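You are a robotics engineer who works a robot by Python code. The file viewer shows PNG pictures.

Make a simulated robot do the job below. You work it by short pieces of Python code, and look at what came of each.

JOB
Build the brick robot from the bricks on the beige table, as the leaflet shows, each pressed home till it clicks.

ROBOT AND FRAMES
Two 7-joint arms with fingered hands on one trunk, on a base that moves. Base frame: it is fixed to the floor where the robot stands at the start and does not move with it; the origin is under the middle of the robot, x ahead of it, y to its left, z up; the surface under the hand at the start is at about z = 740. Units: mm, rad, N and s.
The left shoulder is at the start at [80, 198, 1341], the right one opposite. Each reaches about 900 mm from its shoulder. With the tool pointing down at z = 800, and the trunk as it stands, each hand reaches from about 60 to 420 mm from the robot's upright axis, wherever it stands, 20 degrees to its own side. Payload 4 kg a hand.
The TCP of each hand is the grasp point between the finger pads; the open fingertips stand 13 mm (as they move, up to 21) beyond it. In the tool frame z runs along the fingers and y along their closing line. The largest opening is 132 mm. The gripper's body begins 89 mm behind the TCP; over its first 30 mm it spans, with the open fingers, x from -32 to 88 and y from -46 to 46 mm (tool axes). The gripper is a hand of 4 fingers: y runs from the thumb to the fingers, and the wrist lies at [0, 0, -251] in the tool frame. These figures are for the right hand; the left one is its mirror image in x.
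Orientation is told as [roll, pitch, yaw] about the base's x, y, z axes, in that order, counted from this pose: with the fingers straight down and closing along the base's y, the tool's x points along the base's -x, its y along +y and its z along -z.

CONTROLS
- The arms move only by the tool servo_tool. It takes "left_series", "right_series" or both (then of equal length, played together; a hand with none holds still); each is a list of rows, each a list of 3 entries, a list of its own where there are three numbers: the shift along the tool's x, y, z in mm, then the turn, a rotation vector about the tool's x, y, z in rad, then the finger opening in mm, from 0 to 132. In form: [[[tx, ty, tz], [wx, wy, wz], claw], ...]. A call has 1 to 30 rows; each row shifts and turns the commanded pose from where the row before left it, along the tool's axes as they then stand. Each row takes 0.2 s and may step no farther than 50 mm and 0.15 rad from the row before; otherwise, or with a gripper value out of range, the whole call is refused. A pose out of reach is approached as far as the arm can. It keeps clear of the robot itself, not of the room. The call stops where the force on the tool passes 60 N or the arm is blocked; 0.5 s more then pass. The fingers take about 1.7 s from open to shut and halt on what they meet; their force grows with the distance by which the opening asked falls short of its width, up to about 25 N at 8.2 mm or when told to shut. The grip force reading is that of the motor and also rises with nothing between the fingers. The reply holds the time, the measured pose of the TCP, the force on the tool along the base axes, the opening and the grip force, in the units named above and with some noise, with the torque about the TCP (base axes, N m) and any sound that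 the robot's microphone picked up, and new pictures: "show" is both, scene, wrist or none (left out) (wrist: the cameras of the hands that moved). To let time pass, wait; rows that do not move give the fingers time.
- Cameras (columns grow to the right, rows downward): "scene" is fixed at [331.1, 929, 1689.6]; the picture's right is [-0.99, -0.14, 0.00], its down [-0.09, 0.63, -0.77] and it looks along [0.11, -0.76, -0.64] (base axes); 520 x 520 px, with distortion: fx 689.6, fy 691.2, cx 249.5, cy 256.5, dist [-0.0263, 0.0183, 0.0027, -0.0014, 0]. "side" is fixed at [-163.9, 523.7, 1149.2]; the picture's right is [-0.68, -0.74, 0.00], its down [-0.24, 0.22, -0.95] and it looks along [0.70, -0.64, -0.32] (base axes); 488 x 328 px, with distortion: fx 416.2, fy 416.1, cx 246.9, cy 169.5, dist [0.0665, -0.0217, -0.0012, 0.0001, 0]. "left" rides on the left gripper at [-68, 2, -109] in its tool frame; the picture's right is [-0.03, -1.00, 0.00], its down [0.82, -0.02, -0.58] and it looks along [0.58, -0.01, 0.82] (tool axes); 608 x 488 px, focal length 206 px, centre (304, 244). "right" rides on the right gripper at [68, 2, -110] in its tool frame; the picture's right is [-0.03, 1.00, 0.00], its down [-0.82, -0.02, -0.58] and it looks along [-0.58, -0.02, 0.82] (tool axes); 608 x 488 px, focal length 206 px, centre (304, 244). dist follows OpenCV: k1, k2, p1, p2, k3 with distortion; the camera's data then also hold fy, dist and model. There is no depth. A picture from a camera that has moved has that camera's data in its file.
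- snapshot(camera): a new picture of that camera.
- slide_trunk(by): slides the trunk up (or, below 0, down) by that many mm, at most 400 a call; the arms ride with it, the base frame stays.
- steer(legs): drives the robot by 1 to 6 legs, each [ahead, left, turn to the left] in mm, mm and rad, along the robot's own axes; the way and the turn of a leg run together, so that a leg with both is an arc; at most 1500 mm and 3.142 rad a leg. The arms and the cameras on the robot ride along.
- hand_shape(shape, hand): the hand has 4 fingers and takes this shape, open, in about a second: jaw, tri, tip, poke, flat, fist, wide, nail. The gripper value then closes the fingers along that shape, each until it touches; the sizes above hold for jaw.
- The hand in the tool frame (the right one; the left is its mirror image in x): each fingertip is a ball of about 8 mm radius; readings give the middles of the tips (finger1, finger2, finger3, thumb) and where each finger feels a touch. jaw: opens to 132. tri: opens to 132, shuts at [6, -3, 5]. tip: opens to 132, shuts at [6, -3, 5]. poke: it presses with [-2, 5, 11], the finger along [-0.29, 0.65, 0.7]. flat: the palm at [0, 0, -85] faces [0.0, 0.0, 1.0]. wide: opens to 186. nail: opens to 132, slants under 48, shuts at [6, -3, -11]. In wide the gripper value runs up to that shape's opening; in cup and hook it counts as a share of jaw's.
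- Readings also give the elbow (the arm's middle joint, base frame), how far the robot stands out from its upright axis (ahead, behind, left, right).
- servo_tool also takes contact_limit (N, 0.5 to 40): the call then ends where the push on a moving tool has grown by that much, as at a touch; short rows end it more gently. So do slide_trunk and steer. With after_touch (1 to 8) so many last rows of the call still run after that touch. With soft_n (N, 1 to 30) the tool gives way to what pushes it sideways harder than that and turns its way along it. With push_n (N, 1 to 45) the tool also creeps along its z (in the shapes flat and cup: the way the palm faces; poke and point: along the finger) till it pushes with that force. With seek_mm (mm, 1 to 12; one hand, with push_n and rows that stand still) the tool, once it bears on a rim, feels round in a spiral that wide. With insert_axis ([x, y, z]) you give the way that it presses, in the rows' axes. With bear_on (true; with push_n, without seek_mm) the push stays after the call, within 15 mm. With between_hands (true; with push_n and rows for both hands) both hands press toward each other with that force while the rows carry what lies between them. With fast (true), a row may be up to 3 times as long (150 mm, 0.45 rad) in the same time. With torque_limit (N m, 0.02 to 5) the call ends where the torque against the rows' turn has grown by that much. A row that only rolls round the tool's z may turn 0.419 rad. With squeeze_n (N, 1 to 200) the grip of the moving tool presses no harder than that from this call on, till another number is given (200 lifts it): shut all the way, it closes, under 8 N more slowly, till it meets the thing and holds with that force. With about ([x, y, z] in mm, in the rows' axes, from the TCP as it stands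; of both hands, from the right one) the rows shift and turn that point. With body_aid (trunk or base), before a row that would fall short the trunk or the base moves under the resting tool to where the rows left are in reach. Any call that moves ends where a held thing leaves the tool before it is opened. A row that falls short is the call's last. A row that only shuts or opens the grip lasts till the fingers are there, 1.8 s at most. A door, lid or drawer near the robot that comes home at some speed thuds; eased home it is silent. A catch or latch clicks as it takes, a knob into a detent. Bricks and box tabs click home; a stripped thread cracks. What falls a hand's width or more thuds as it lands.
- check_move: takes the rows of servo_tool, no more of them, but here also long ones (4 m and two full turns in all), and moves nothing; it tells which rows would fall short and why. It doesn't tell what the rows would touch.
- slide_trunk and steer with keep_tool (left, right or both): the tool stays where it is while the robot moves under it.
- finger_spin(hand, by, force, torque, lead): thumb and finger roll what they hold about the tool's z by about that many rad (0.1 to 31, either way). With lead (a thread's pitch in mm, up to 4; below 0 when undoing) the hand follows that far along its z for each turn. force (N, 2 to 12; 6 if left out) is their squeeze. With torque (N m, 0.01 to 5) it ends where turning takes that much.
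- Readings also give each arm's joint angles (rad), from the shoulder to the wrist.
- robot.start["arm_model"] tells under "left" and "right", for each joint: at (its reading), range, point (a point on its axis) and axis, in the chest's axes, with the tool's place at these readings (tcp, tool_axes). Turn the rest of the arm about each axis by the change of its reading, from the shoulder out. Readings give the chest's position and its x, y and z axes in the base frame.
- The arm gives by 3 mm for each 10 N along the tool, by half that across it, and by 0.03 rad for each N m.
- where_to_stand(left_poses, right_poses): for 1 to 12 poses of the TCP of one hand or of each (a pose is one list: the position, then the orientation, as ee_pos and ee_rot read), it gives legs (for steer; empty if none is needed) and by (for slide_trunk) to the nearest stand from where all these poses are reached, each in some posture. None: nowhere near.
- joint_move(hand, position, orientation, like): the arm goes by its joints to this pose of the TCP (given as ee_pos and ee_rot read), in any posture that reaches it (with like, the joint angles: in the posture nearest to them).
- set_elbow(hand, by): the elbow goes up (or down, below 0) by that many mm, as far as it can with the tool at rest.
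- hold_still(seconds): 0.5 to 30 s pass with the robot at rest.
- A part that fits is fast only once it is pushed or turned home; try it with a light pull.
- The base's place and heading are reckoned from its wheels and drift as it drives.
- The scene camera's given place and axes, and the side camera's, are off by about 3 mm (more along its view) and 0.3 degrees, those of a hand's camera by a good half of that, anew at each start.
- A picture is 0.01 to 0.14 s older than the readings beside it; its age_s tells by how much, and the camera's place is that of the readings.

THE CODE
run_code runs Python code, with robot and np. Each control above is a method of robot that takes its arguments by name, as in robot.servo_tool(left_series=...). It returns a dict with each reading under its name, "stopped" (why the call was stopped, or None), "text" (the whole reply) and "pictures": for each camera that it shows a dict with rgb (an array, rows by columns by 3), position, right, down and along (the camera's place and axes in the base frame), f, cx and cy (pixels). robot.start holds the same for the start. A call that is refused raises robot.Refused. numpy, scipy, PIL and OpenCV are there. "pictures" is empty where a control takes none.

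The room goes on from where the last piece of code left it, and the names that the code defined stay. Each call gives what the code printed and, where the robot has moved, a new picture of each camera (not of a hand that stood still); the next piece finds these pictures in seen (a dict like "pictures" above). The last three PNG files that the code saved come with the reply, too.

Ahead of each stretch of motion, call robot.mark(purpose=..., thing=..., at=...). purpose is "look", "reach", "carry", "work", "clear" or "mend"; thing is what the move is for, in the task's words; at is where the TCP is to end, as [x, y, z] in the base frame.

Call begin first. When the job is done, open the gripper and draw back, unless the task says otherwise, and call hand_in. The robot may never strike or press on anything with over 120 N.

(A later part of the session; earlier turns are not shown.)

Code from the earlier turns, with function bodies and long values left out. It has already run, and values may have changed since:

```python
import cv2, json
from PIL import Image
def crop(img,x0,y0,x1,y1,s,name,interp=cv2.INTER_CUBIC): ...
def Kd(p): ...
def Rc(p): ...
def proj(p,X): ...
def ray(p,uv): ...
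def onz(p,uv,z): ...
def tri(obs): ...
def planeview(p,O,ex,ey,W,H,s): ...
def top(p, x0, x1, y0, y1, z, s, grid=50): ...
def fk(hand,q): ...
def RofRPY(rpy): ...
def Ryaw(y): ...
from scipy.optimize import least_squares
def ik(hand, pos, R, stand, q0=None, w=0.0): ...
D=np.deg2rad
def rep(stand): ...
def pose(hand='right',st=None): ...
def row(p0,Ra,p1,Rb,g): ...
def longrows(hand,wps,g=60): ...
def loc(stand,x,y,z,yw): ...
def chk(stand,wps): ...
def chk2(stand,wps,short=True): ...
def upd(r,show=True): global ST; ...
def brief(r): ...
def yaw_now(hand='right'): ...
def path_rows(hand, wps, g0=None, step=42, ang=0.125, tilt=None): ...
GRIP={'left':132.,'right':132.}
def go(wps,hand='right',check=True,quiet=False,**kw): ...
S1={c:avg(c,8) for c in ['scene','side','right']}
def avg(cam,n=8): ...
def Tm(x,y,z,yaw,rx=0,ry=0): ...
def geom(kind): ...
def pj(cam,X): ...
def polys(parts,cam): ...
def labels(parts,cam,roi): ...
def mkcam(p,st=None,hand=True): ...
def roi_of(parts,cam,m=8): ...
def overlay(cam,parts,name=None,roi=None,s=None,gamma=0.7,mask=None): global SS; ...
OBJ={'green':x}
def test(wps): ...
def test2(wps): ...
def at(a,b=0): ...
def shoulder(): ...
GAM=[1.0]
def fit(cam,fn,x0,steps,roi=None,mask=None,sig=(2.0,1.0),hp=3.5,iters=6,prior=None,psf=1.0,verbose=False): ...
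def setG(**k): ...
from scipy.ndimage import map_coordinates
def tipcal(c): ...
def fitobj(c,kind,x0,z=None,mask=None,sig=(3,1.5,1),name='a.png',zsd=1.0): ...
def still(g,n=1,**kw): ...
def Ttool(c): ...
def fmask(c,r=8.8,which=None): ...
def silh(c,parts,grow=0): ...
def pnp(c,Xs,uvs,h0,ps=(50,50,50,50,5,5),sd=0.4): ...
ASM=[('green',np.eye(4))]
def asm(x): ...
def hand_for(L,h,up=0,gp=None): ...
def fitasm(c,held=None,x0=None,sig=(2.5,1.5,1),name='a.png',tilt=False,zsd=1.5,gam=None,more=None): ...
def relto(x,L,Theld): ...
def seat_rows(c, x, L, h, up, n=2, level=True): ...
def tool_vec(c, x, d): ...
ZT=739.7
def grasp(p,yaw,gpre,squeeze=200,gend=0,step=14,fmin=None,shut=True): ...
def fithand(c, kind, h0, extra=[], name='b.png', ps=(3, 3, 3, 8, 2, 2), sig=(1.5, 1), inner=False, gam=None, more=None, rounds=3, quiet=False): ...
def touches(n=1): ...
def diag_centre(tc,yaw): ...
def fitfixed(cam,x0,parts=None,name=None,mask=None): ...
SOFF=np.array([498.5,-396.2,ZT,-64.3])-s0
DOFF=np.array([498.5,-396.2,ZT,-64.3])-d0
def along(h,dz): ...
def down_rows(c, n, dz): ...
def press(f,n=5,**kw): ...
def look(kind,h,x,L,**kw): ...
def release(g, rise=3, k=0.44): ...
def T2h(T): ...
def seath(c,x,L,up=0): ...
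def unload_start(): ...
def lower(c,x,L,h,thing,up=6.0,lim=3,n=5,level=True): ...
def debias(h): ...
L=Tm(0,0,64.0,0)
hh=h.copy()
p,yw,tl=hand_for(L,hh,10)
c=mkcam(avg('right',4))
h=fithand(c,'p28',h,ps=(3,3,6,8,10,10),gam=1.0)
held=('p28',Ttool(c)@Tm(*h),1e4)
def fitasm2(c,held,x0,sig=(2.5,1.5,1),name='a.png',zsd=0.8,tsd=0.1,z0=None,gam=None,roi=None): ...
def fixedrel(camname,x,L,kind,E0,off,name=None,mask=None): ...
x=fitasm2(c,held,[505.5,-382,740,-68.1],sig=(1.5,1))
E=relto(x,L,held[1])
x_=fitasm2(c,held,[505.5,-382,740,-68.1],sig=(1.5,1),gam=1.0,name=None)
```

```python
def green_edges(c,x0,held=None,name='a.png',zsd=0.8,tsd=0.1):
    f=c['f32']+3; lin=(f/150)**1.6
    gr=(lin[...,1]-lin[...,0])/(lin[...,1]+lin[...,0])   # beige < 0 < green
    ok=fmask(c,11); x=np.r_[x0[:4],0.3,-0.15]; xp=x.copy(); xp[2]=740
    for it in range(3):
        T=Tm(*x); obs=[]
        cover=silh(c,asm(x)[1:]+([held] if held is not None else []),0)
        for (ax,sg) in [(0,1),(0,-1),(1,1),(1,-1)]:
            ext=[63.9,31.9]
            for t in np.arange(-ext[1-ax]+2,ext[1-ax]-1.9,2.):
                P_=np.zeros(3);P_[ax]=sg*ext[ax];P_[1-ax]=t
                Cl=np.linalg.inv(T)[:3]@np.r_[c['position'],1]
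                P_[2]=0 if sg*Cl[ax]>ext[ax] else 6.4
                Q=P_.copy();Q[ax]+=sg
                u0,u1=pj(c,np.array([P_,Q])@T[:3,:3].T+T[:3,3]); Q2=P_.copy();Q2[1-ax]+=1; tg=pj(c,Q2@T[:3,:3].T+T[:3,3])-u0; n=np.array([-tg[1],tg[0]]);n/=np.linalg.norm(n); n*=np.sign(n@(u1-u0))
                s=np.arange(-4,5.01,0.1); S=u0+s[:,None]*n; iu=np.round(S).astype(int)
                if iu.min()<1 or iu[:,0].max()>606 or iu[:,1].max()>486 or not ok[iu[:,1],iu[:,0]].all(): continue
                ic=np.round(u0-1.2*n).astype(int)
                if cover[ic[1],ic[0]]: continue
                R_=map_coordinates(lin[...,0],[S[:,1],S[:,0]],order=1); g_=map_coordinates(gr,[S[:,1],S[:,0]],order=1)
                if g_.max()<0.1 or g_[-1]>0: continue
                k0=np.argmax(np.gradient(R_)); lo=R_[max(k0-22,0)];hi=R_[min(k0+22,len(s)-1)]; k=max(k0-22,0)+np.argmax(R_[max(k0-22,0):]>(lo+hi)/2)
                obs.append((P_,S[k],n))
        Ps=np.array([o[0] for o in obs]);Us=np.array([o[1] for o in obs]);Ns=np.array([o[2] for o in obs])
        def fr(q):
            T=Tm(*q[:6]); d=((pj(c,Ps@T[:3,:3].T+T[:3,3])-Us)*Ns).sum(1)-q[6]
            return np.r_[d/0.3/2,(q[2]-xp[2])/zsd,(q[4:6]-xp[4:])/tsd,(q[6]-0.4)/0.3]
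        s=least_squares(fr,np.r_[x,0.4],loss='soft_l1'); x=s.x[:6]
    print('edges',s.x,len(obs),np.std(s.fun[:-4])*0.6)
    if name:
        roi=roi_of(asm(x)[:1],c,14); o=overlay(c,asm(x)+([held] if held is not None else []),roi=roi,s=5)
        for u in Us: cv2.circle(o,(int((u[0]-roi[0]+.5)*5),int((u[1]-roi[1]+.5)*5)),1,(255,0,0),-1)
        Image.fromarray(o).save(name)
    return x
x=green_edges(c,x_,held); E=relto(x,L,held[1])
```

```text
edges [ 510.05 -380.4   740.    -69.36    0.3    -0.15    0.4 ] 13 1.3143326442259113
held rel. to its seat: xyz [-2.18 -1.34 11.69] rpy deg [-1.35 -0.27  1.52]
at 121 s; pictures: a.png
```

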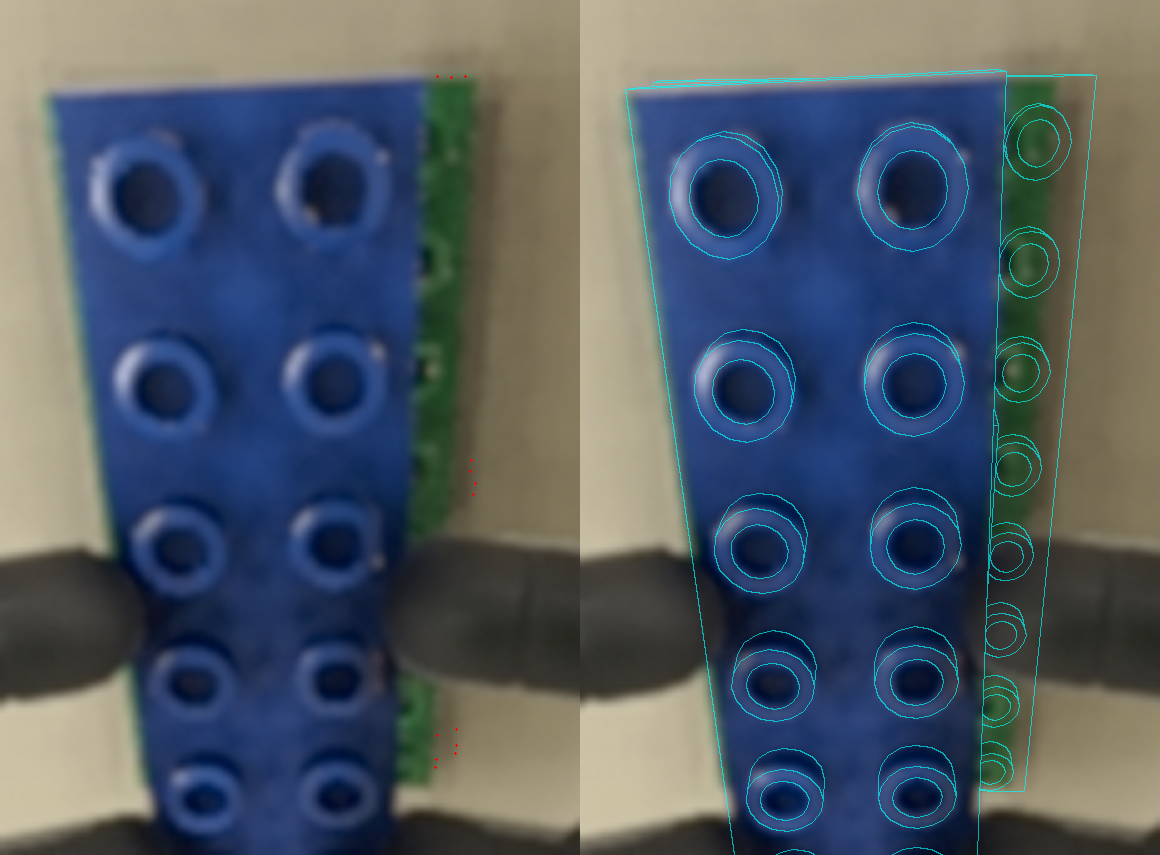

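```python
def green_edges(c,x0,held=None,name='a.png',zsd=0.8,tsd=0.1,yaw=None):
    f=c['f32']+2; lin=(f/150)**2.2
    ok=fmask(c,10.5); x=np.r_[x0[:4],0.3,-0.15]; xp=x.copy(); xp[2]=740
    ring=silh(c,asm(x),16)&~silh(c,asm(x)+([held] if held is not None else []),7)&fmask(c,14)
    kk=np.median(lin[...,1][ring]/lin[...,0][ring]); Dm=lin[...,1]-kk*lin[...,0]
    for it in range(3):
        T=Tm(*x); obs=[]
        cover=silh(c,asm(x)[1:]+([held] if held is not None else []),0)
        for (ax,sg) in [(0,1),(0,-1),(1,1),(1,-1)]:
            ext=[63.9,31.9]
            for t in np.arange(-ext[1-ax]+2.5,ext[1-ax]-2.4,1.5):
                P_=np.zeros(3);P_[ax]=sg*ext[ax];P_[1-ax]=t
                Cl=np.linalg.inv(T)[:3]@np.r_[c['position'],1]
                P_[2]=0 if sg*Cl[ax]>ext[ax] else 6.4
                Q=P_.copy();Q[ax]+=sg
                u0,u1=pj(c,np.array([P_,Q])@T[:3,:3].T+T[:3,3]); Q2=P_.copy();Q2[1-ax]+=1; tg=pj(c,Q2@T[:3,:3].T+T[:3,3])-u0; n=np.array([-tg[1],tg[0]]);n/=np.linalg.norm(n); n*=np.sign(n@(u1-u0))
                s=np.arange(-5,6.01,0.1); S=u0+s[:,None]*n; iu=np.round(S).astype(int)
                if iu.min()<1 or iu[:,0].max()>606 or iu[:,1].max()>486 or not ok[iu[20:,1],iu[20:,0]].all(): continue
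                ic=np.round(u0-2*n).astype(int)
                if cover[ic[1],ic[0]]: continue
                d=map_coordinates(Dm,[S[:,1],S[:,0]],order=1); d=d-d[-12:].mean()
                k0=np.argmin(np.gradient(d)); hi=d[max(k0-20,0):k0+1].max()
                if hi<0.025: continue
                k=k0-10+np.argmax(d[max(k0-10,0):]<hi/2) if k0>=10 else k0
                obs.append((P_,S[k],n))
        Ps=np.array([o[0] for o in obs]);Us=np.array([o[1] for o in obs]);Ns=np.array([o[2] for o in obs])
        def fr(q):
            T=Tm(*q[:6]); d=((pj(c,Ps@T[:3,:3].T+T[:3,3])-Us)*Ns).sum(1)-q[6]
            return np.r_[d/0.3/2,(q[2]-xp[2])/zsd,(q[4:6]-xp[4:])/tsd,(q[6]-0.0)/0.2]
        s=least_squares(fr,np.r_[x,0.],loss='soft_l1'); x=s.x[:6]
    print('edges',s.x,len(obs),np.std(s.fun[:-4])*0.6)
    if name:
        roi=roi_of(asm(x)[:1],c,14); o=overlay(c,asm(x)+([held] if held is not None else []),roi=roi,s=5)
        for u in Us: cv2.circle(o,(int((u[0]-roi[0]+.5)*5),int((u[1]-roi[1]+.5)*5)),1,(255,0,0),-1)
        Image.fromarray(o).save(name)
    return x
x=green_edges(c,[506,-382.5,740,-67.9],held); E=relto(x,L,held[1])
```

```text
edges [ 507.14 -381.79  740.    -68.02    0.3    -0.15    0.  ] 55 1.0108418050459633
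held rel. to its seat: xyz [-2.42  1.94 11.67] rpy deg [-1.35 -0.28  0.18]
at 121 s; pictures: a.png
```

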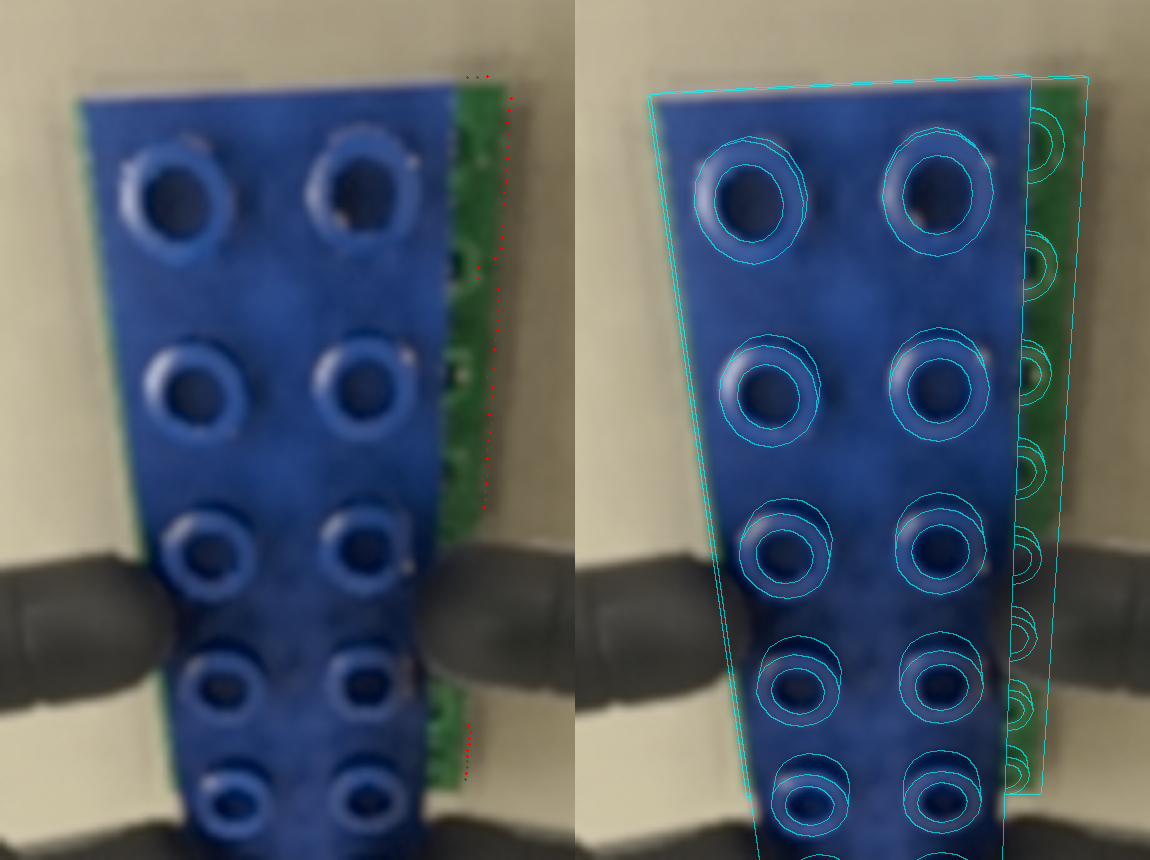

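```python
x=(x+x_)/2
r=lower(c,x,L,h,'blue 2x8 plate, press onto the orange brick',level=False,lim=2.5)
c=mkcam(avg('right',6))
h=fithand(c,'p28',h,ps=(3,3,6,8,10,10),gam=1.0,name=None)
held=('p28',Ttool(c)@Tm(*h),1e4)
x1=green_edges(c,x,held,name='b.png'); E=relto(x1,L,held[1])
x=fitasm2(c,held,x1,sig=(1.5,1),gam=1.0); E=relto(x,L,held[1])
```

```text
correction [-2.73 -1.6   5.98] [-1.34  0.3   0.12]
time_s: 122.9
right_ee_pos: [507.5, -382.6, 806.9]
right_ee_rot: [-0.015, -0.001, -1.198]
right_contact_force: [0.0, -0.1, 1.1]
right_moment: [-0.02, -0.02, 0.0]
right_gripper_width: 26.2
right_gripper_force: 9.5
right_fingertips: [[18.8, 18.9, -11.7], [-18.1, 20.2, -12.0], [-17.7, -20.6, -10.5], [18.3, -21.5, -12.0]]
right_touch: [[18.3, 14.9, -3.5], [-19.1, 16.0, -3.6], [-18.2, -15.8, -3.9], [17.6, -16.5, -5.2]]
right_joint angles: [0.545, -0.478, 0.695, 1.763, 2.035, 2.637, 1.227]
right joints allow a turn about the tool's z of: [1.92, -2.269]
trunk travel left (down, up): [-685.0, 155.0]
robot x, y, heading: [150.3, -69.3, 0.104]
stops so far: 1
stopped in row 6 (right hand): the force on the tool changed by as much as was asked; the commanded pose now lies on the row's line, as far along as the tool got
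in hand p28 [-1.28 -1.07  0.33  0.97  0.63 -0.08] [0.05 0.06 0.19 0.09 0.47 0.25] 0.71
edges [ 506.37 -381.67  740.74  -67.69    0.3    -0.15   -0.34] 103 0.7818500832171499
held rel. to its seat: xyz [ 0.17 -0.    2.51] rpy deg [-0.52  0.03  0.03]
asm [ 506.79 -381.8   739.28  -67.59    0.3    -0.15] [0.15 0.12 0.44 0.16 0.1  0.1 ] 0.59
held rel. to its seat: xyz [-0.11 -0.34  3.97] rpy deg [-0.52  0.03 -0.08]
at 123 s; pictures: scene, right, side, b.png, a.png
```

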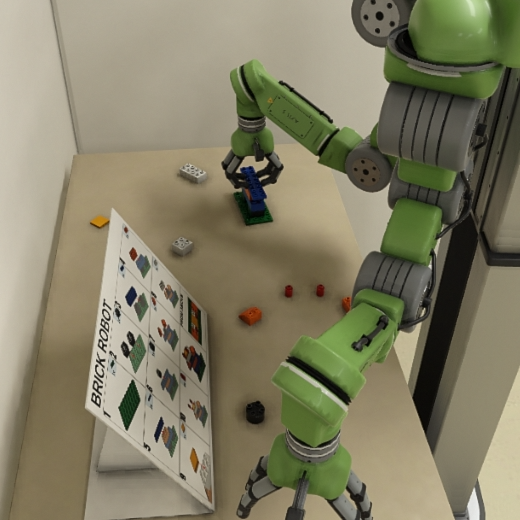

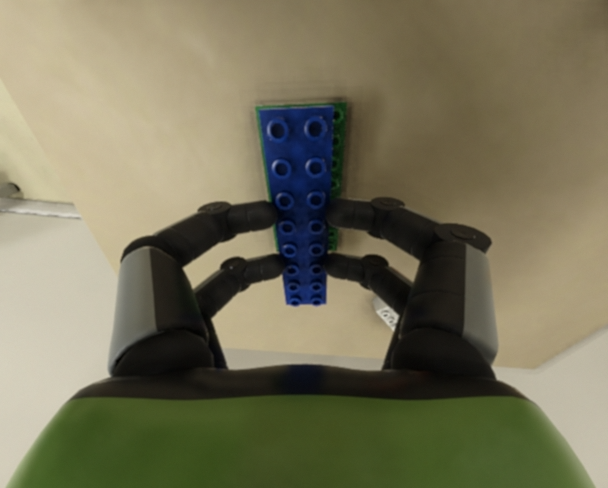

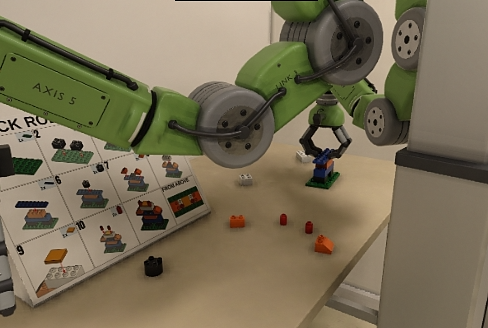

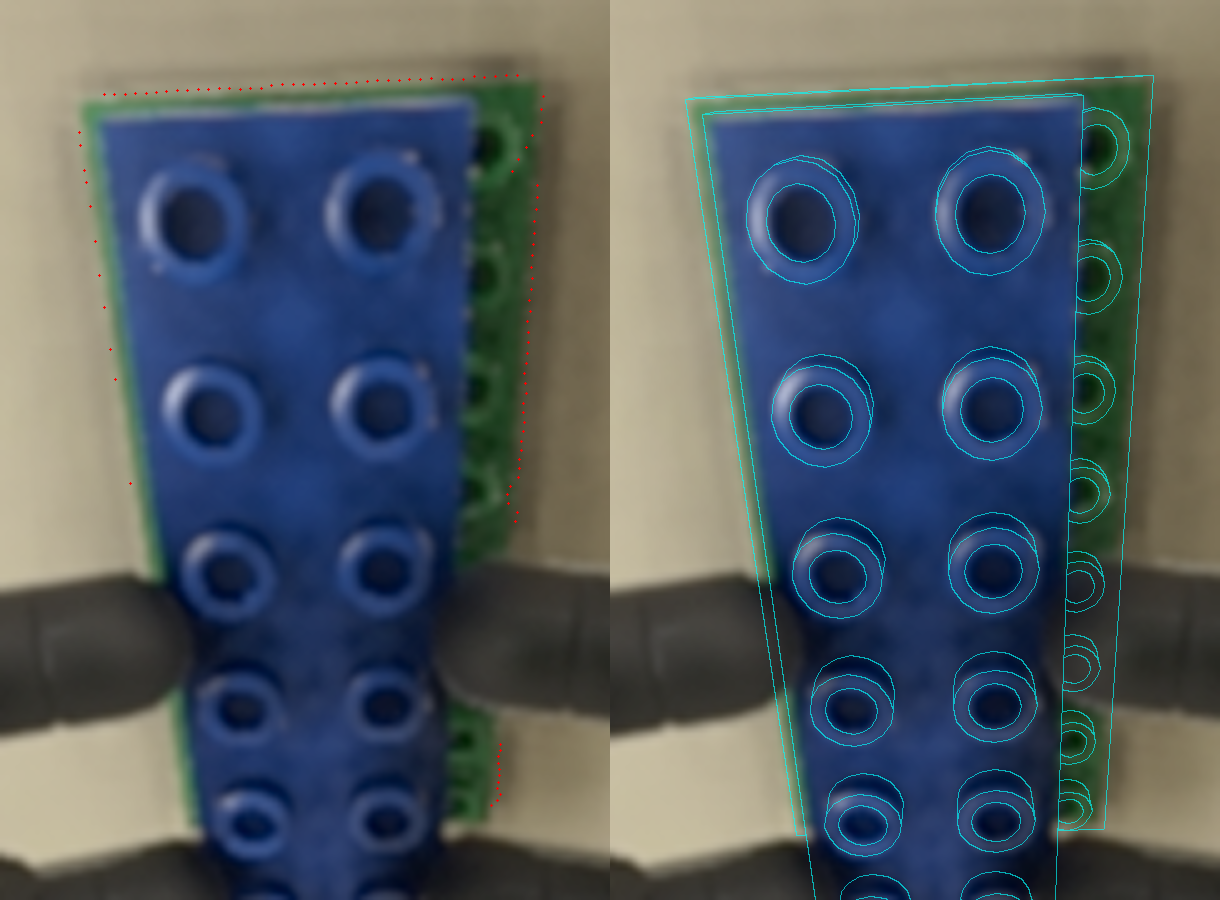

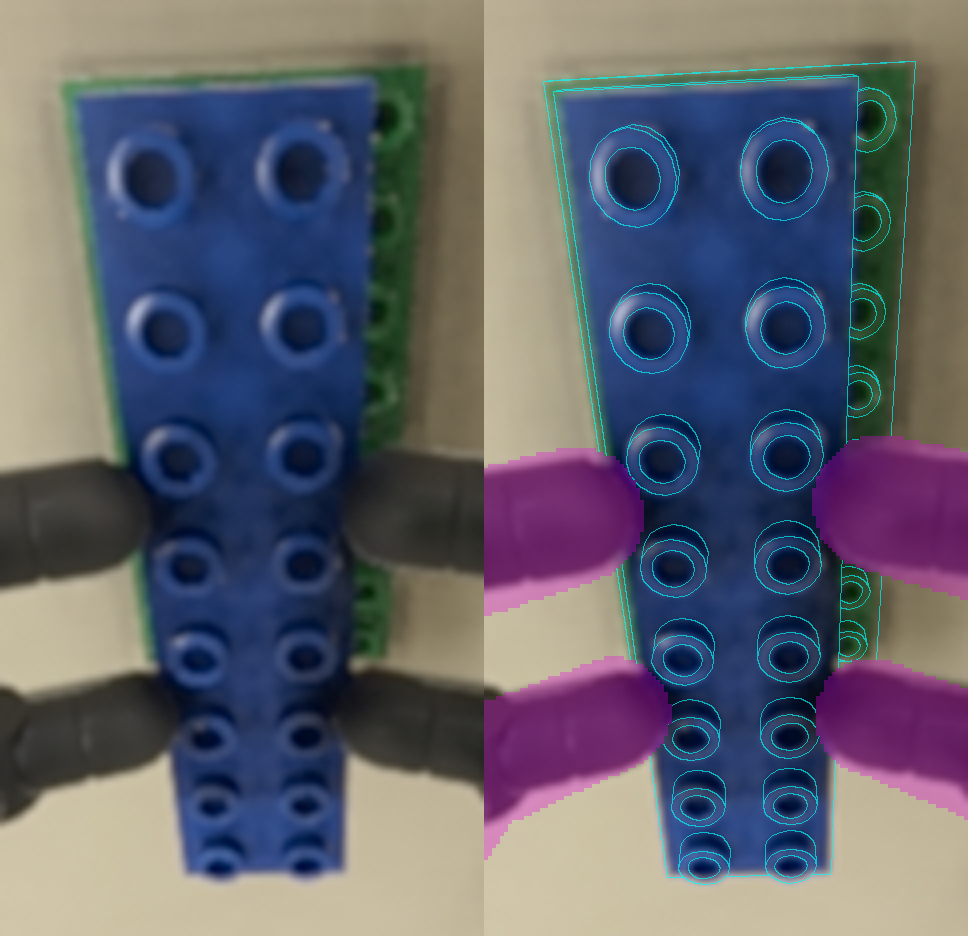

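```python
r=upd(robot.servo_tool(right_series=down_rows(c,2,1.0)+down_rows(c,6,3.0),contact_limit=32,squeeze_n=200))
c=mkcam(avg('right',6))
h=fithand(c,'p28',h,ps=(3,3,6,8,10,10),gam=1.0,name=None,sig=(3,1.5,1))
held=('p28',Ttool(c)@Tm(*h),1e4)
x=fitasm2(c,held,x,sig=(1.5,1),gam=1.0); E=relto(x,L,held[1])
```

```text
time_s: 125.2
right_ee_pos: [508.6, -383.2, 803.2]
right_ee_rot: [-0.008, -0.006, -1.201]
right_contact_force: [0.3, 0.0, 5.2]
right_moment: [0.04, 0.13, -0.03]
right_gripper_width: 26.4
right_gripper_force: 25.3
right_fingertips: [[18.8, 18.9, -11.7], [-18.1, 20.2, -12.0], [-17.5, -21.4, -12.4], [18.3, -21.5, -12.0]]
right_touch: [[18.0, 14.4, -5.1], [-18.7, 14.8, -4.2], [-18.2, -17.0, -4.4], [16.5, -17.0, -5.3]]
right_joint angles: [0.545, -0.459, 0.66, 1.777, 2.059, 2.609, 1.25]
right joints allow a turn about the tool's z of: [1.92, -2.618]
trunk travel left (down, up): [-685.0, 155.0]
robot x, y, heading: [150.5, -69.4, 0.104]
heard: click
stops so far: 1
stopped in row 8 (right hand): the force on the tool changed by as much as was asked; the commanded pose now lies on the row's line, as far along as the tool got
in hand p28 [-1.17 -1.07  0.9   1.05  1.39  0.04] [0.05 0.06 0.22 0.1  0.52 0.28] 0.74
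asm [ 507.84 -382.6   739.65  -67.8     0.3    -0.15] [0.13 0.13 0.38 0.15 0.1  0.1 ] 0.63
held rel. to its seat: xyz [-0.19 -0.23  0.45] rpy deg [ 0.62 -0.15  0.04]
at 125 s; pictures: scene, right, side, a.png
```

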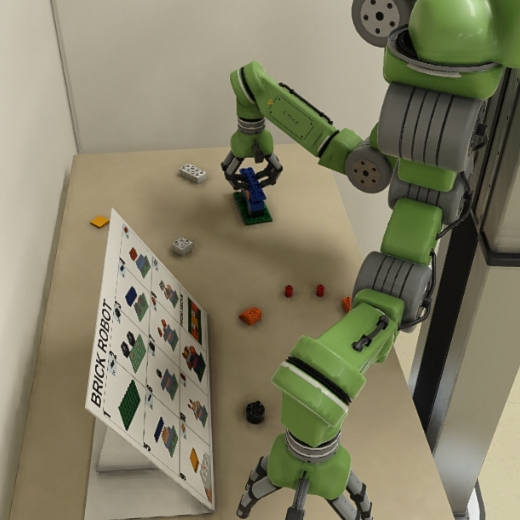

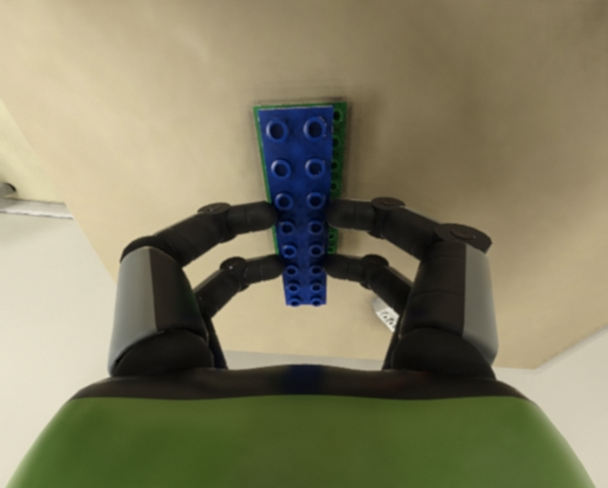

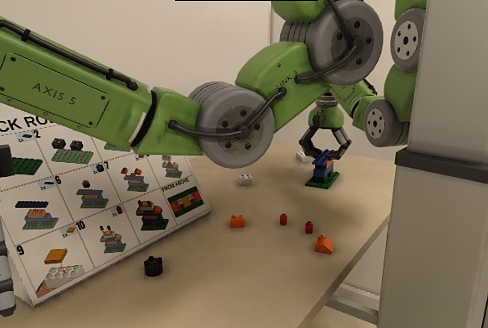

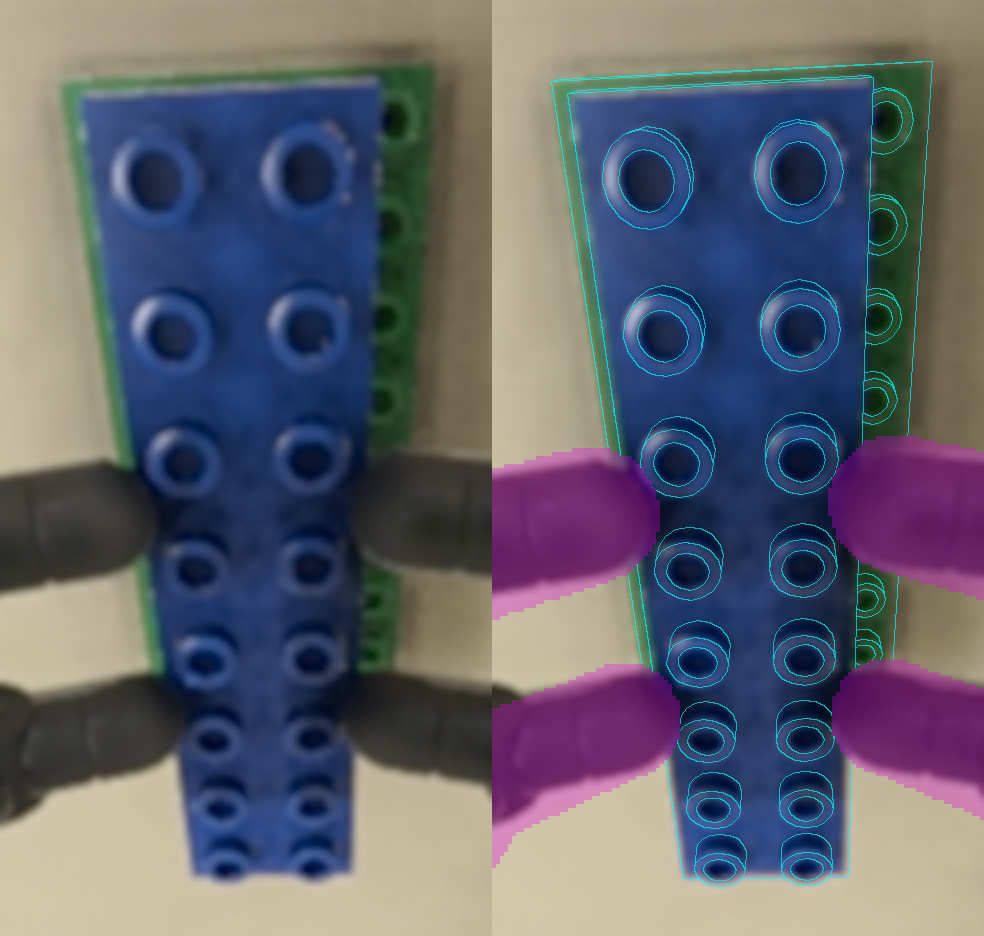

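```python
ASM.append(('p28',L)); GP=np.r_[x[0],x[1],ZT,x[3]]
robot.mark(purpose='clear',thing='blue 2x8 plate',at=[508,-383,828])
r=release(44,rise=2)
c=mkcam(avg('right',2)); x=fitasm2(c,None,GP,sig=(4,2.5,1.5,1),name=None,gam=1.0); GP=np.r_[x[0],x[1],ZT,x[3]]
b=OBJ['round'].copy()
s,e=fitfixed(S1['scene'],b-SOFF,lambda x:[('round',Tm(*x))]); print(s+SOFF,e)
def near_tcp(b,yaw,d=0): return np.array(b[:2])+(18+d)*np.array([np.cos(D(yaw)),np.sin(D(yaw))])
t=near_tcp(b,b[3])
robot.mark(purpose='reach',thing='round black 2x2 brick',at=[float(t[0]),float(t[1]),743])
p0=pose()[0]; yw=yaw_now()
r=go([(p0[0],p0[1]+1,p0[2]+20,yw,44),(512,-320,832,-58,46),(500,-170,820,-30,46),(455,30,800,5,46),(t[0]-2,t[1]-25,782,b[3]-3,46),(t[0],t[1],772,b[3],46)],step=42)
c=mkcam(avg('right',6))
b=fitobj(c,'round',b,mask=fmask(c),zsd=0.7,sig=(5,3,1.5,1))
```

```text
time_s: 127.4
right_ee_pos: [506.2, -381.3, 804.3]
right_ee_rot: [-0.01, -0.001, -1.2]
right_contact_force: [-0.5, 0.2, 0.7]
right_moment: [-0.02, 0.0, -0.02]
right_gripper_width: 42.6
right_gripper_force: 0.0
right_fingertips: [[18.2, 29.6, -11.5], [-18.3, 30.2, -10.8], [-18.1, -28.3, -11.1], [19.2, -30.0, -11.5]]
right_joint angles: [0.546, -0.473, 0.672, 1.782, 2.053, 2.621, 1.239]
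right joints allow a turn about the tool's z of: [1.92, -2.443]
trunk travel left (down, up): [-685.0, 155.0]
robot x, y, heading: [150.3, -69.3, 0.104]
stops so far: 1
asm [ 505.4  -380.97  738.54  -67.8     0.27   -0.17] [0.06 0.08 0.1  0.05 0.05 0.06] 0.59
[418.41 211.6  739.72  33.31] 0.43988452098858455
time_s: 131.3
right_ee_pos: [434.1, 223.1, 773.9]
right_ee_rot: [-0.003, 0.003, 0.551]
right_contact_force: [0.0, 0.0, 0.2]
right_moment: [-0.03, -0.05, 0.03]
right_gripper_width: 44.0
right_gripper_force: 0.0
right_fingertips: [[18.2, 29.6, -11.5], [-17.8, 30.5, -10.9], [-18.4, -29.9, -11.2], [18.7, -31.1, -11.1]]
right_joint angles: [-1.101, 0.473, 0.18, 1.079, 2.393, 2.152, 1.475]
right joints allow a turn about the tool's z of: [1.571, -4.712]
trunk travel left (down, up): [-677.0, 163.0]
robot x, y, heading: [150.3, -69.3, 0.104]
stops so far: 1
round [418.52 212.47 738.95  30.93] [0.16 0.13 0.4  1.06] 0.68 in tool [18.74 -0.79 35.01] dyaw -0.64
at 131 s; pictures: scene, right, side, a.png
```

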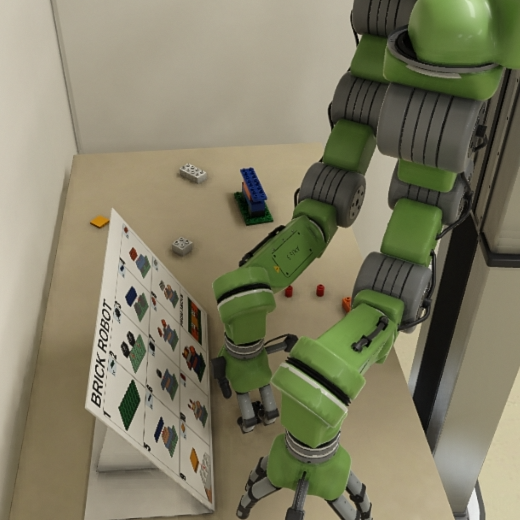

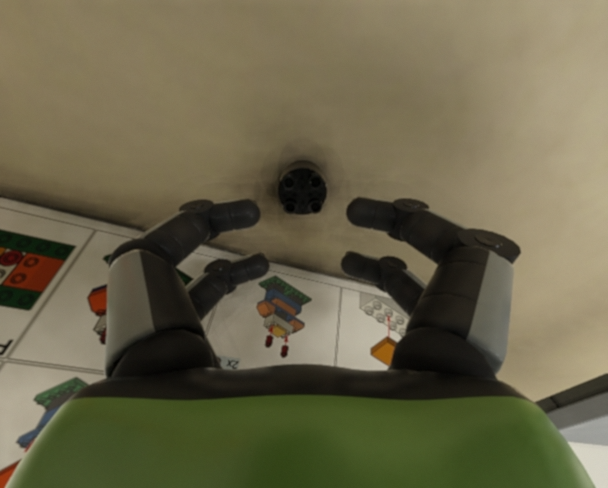

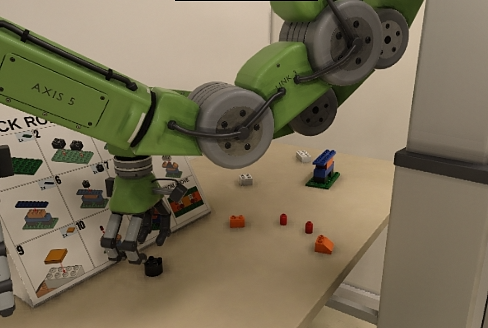

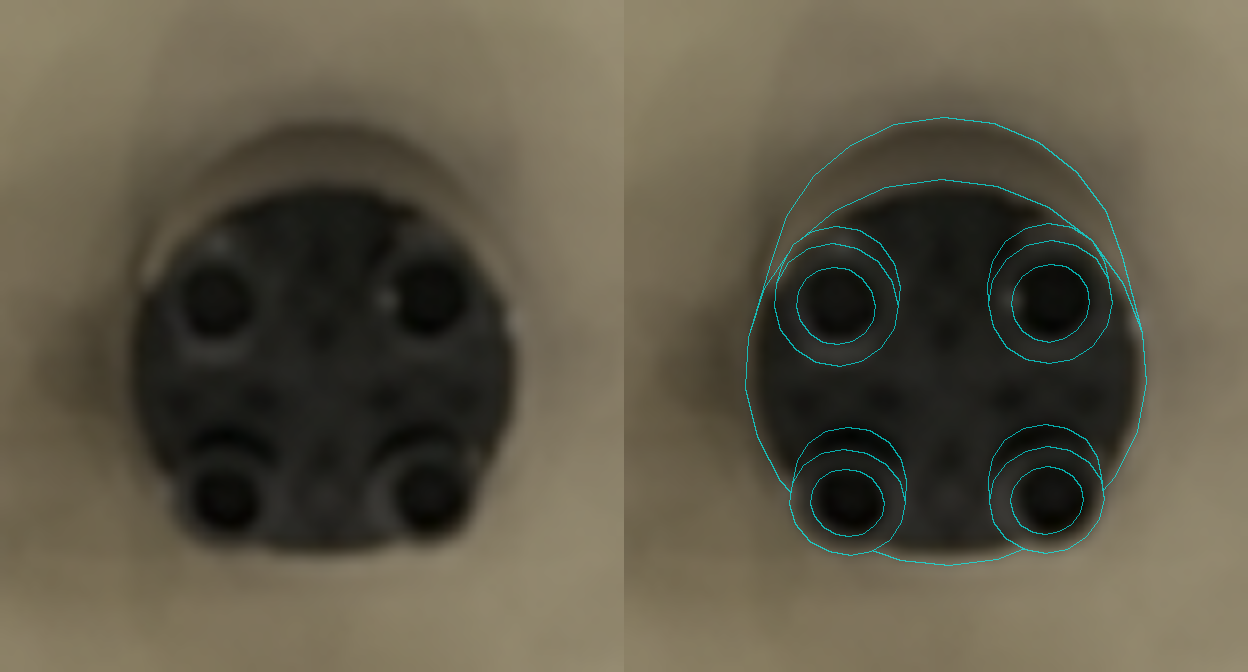

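```python
t=near_tcp(b,b[3])
r=grasp([t[0],t[1],739.4+3.3],b[3],40,shut=False)
c0=mkcam(avg('right',6)); h0=fithand(c0,'round',np.array([-18,0,-3.3,0,0,0]),gam=0.5,ps=(3,3,3,8,.3,.3),sig=(3,1.5,1),name='a.png')
def shut(g,fmin=18,**kw):
    GRIP['right']=g
    r=upd(robot.servo_tool(right_series=[[[0,0,0],[0,0,0],g]]*2,**kw),False)
    for i in range(4):
        if r['right_gripper_force']>fmin: break
        r=upd(robot.hold_still(seconds=0.5),False)
    brief(r); return r
r=shut(19)
c=mkcam(avg('right',6)); h=fithand(c,'round',h0,gam=0.5,ps=(3,3,3,8,5,5),sig=(3,1.5,1))
```

```text
time_s: 133.0
right_ee_pos: [435.0, 220.9, 745.0]
right_ee_rot: [0.01, 0.0, 0.54]
right_contact_force: [-0.2, -0.7, -0.2]
right_moment: [0.03, -0.01, -0.01]
right_gripper_width: 39.2
right_gripper_force: 0.0
right_fingertips: [[18.1, 28.7, -10.1], [-18.6, 27.9, -11.5], [-18.2, -28.0, -11.3], [19.2, -28.5, -10.5]]
right_joint angles: [-1.096, 0.482, 0.113, 1.077, 2.463, 2.047, 1.538]
right joints allow a turn about the tool's z of: [1.396, -4.538]
trunk travel left (down, up): [-677.0, 163.0]
robot x, y, heading: [150.3, -69.3, 0.104]
stops so far: 1
in hand round [-17.01   1.16  -5.99  -0.01  -0.04  -0.06] [0.08 0.07 0.45 0.43 0.28 0.28] 0.65
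time_s: 136.6
right_ee_pos: [435.9, 220.2, 744.6]
right_ee_rot: [0.01, -0.001, 0.54]
right_contact_force: [-0.5, 0.4, 3.2]
right_mean force: [0.07, 0.1, 1.61]
right_moment: [-0.03, 0.04, -0.01]
right_gripper_width: 20.8
right_gripper_force: 4.5
right_fingertips: [[17.8, 20.0, -10.3], [-17.7, 14.8, -11.8], [-18.7, -13.5, -11.6], [19.1, -22.4, -10.4]]
right_touch: [[17.7, 14.1, -9.7], -, -, [17.6, -18.2, -10.6]]
right_joint angles: [-1.096, 0.482, 0.113, 1.077, 2.461, 2.051, 1.536]
trunk travel left (down, up): [-677.0, 163.0]
robot x, y, heading: [150.3, -69.3, 0.104]
stops so far: 1
in hand round [-16.18  -2.01  -6.77   0.29  -0.63  -0.18] [0.07 0.08 0.52 0.41 0.8  0.7 ] 0.61
at 137 s; pictures: scene, right, side, a.png, b.png
```

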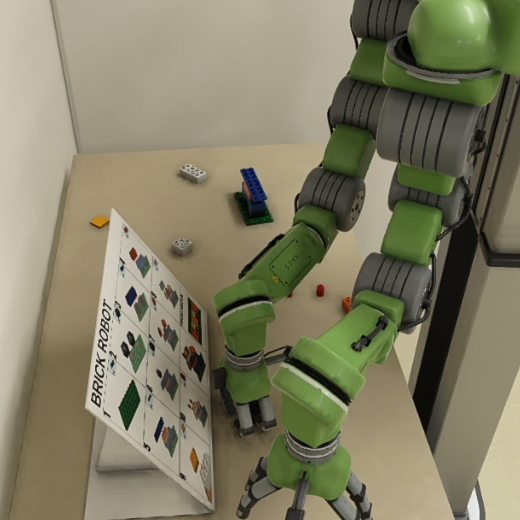

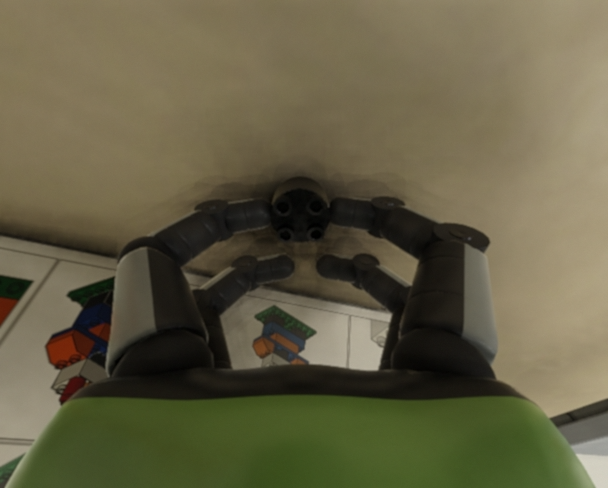

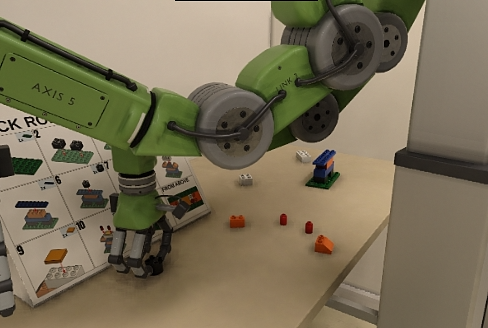

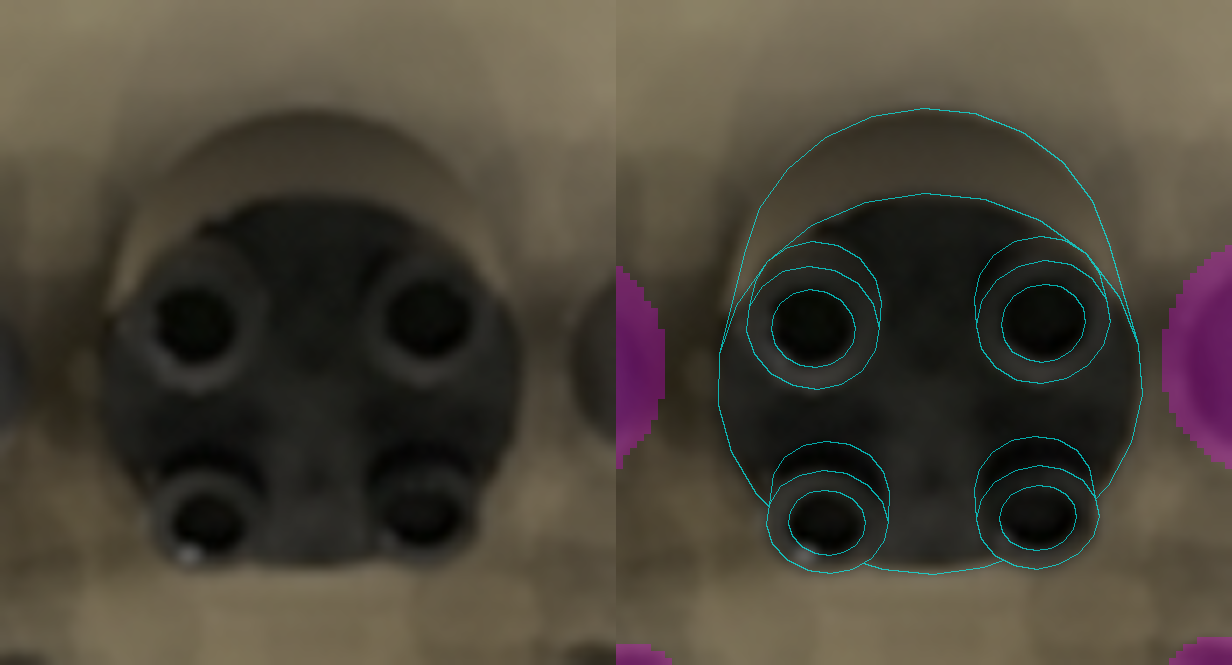

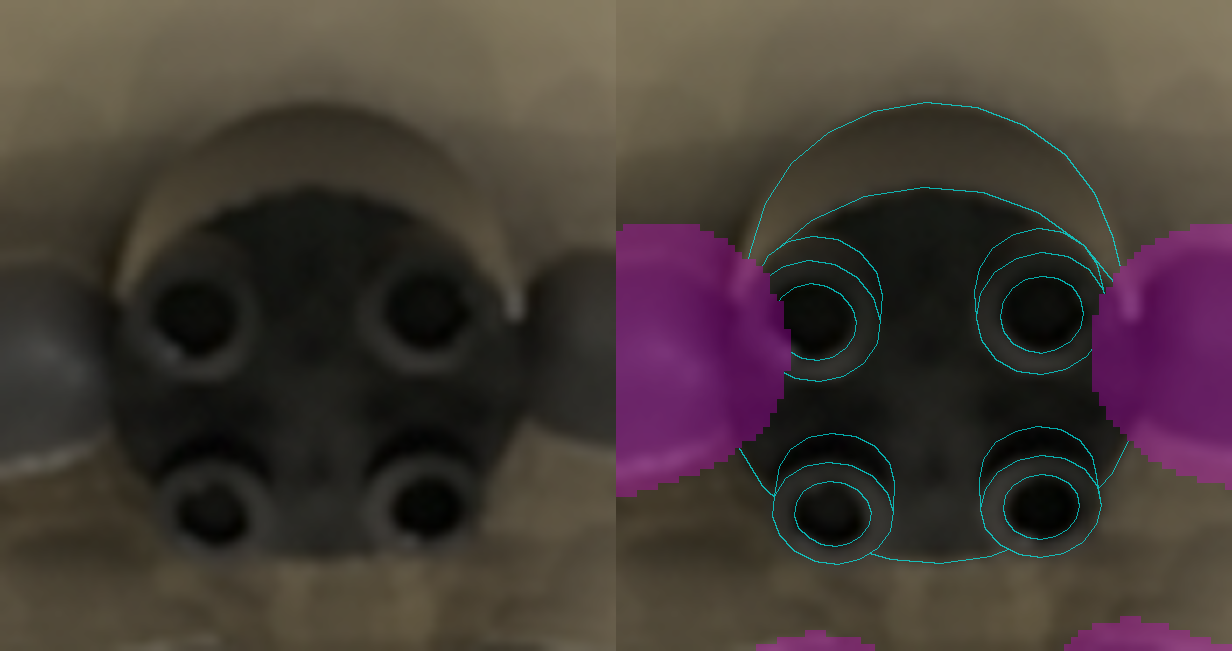

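```python
r=shut(0)
c=mkcam(avg('right',6)); h=fithand(c,'round',h,gam=0.5,ps=(3,3,3,8,5,5),sig=(3,1.5,1))
```

```text
time_s: 137.3
right_ee_pos: [435.7, 220.1, 744.5]
right_ee_rot: [0.011, -0.001, 0.54]
right_contact_force: [0.0, -0.2, 0.9]
right_mean force: [-0.09, 0.06, 1.06]
right_moment: [-0.02, 0.02, -0.02]
right_gripper_width: 16.9
right_gripper_force: 24.7
right_fingertips: [[17.4, 19.2, -9.5], [-17.7, 5.9, -16.1], [-17.7, -4.4, -14.7], [16.5, -22.8, -10.8]]
right_touch: [[18.1, 14.5, -8.1], -, -, [16.7, -17.4, -7.5]]
right_joint angles: [-1.096, 0.482, 0.113, 1.079, 2.461, 2.051, 1.538]
right joints allow a turn about the tool's z of: [1.396, -4.538]
trunk travel left (down, up): [-677.0, 163.0]
robot x, y, heading: [150.3, -69.3, 0.104]
stops so far: 1
in hand round [-15.25  -1.5   -6.85   2.29  -0.64  -0.41] [0.08 0.08 0.54 0.47 0.8  0.76] 0.64
at 137 s; pictures: scene, right, side, b.png
```

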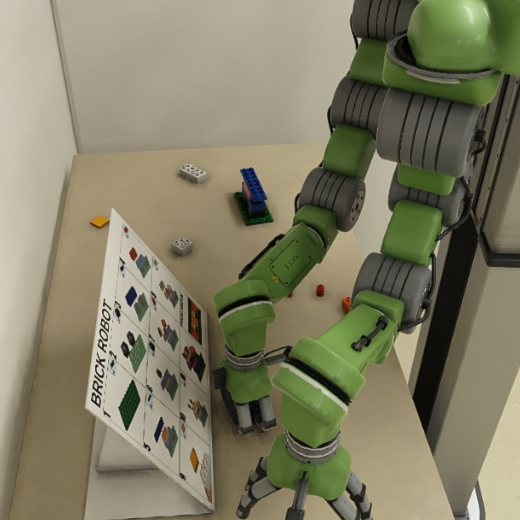

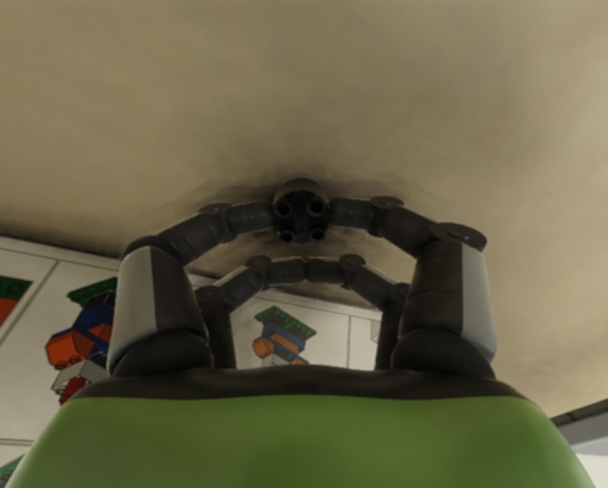

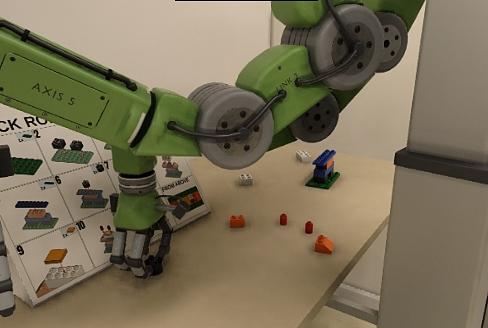

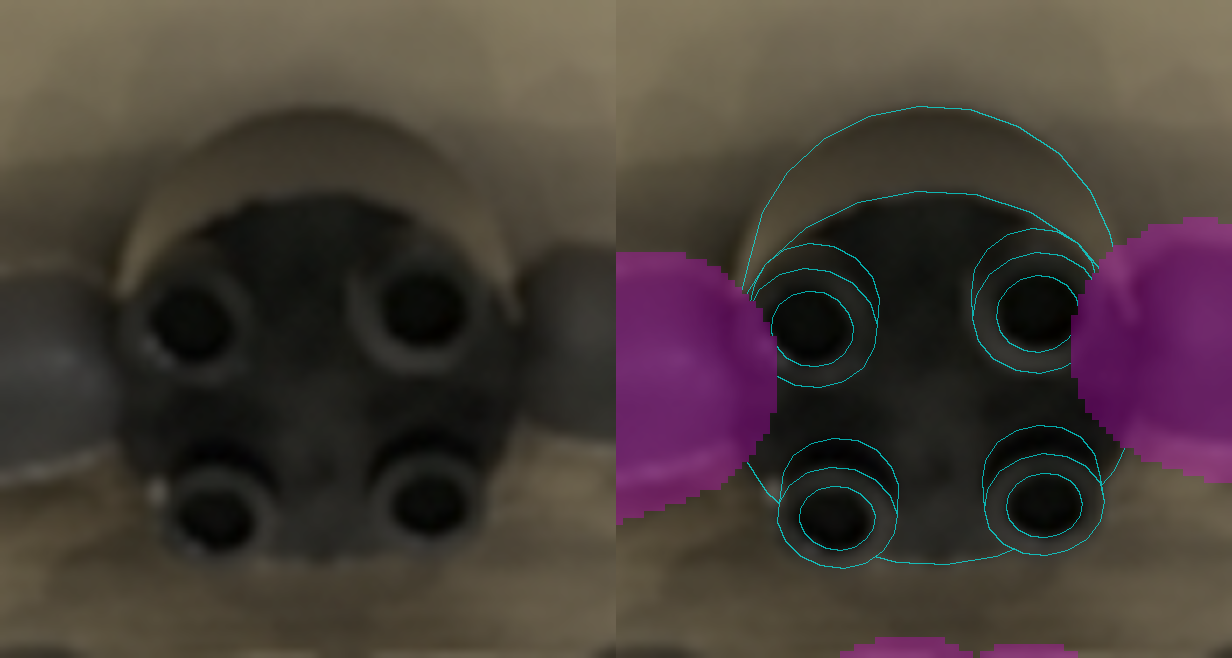

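```python
L=Tm(0,0,70.4,0); hh=along(h,1.0); hh[4:]=0; print(hh)
p,yw,tl=hand_for(L,hh,10); print(p,yw,tl)
robot.mark(purpose='carry',thing='round black brick, onto the blue plate',at=[float(v) for v in hand_for(L,hh)[0]])
p0=pose()[0]
r=go([(p0[0]-1,p0[1]-4,772,30,0),(450,40,805,6,0),(505,-170,830,-30,0),(p[0]-2,p[1]+50,p[2]+11,yw+8,0),(*p,yw,0)],step=42)
c=mkcam(avg('right',6))
h=fithand(c,'round',h,gam=0.5,ps=(3,3,3,8,8,8),sig=(3,1.5,1))
held=('round',Ttool(c)@Tm(*h),1e4)
x=fitasm(c,held,np.r_[GP[:2],739.3,GP[3]],sig=(4,2.5,1.5,1),gam=1.0); E=relto(x,L,held[1])
```

```text
[-15.79  -1.47  -5.85   2.29   0.     0.  ]
[ 512.16 -395.32  825.95] -70.08988515904262 [0. 0.]
time_s: 141.3
right_ee_pos: [511.0, -395.9, 828.7]
right_ee_rot: [0.002, -0.003, -1.228]
right_contact_force: [-0.5, 0.0, -0.3]
right_moment: [-0.02, 0.0, 0.01]
right_gripper_width: 16.2
right_gripper_force: 25.2
right_fingertips: [[17.4, 19.2, -9.5], [-17.9, 6.0, -14.7], [-17.7, -4.4, -14.7], [16.5, -22.8, -10.8]]
right_touch: [[16.9, 14.5, -7.6], -, -, [15.5, -17.5, -7.7]]
right_joint angles: [0.59, -0.468, 0.771, 1.756, 1.861, 2.845, 1.03]
right joints allow a turn about the tool's z of: [1.92, -0.524]
trunk travel left (down, up): [-677.0, 163.0]
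robot x, y, heading: [150.3, -69.3, 0.104]
stops so far: 1
in hand round [-15.44  -1.05  -4.55   3.46   0.46  -2.36] [0.16 0.15 0.93 0.79 1.41 1.43] 0.84
asm [ 505.27 -381.24  738.27  -67.97    0.29   -0.12] [0.1  0.1  0.26 0.1  0.08 0.1 ] 0.73
held rel. to its seat: xyz [ 0.47 -0.14 15.43] rpy deg [ 0.28 -2.41  1.06]
at 141 s; pictures: scene, right, side, b.png, a.png
```

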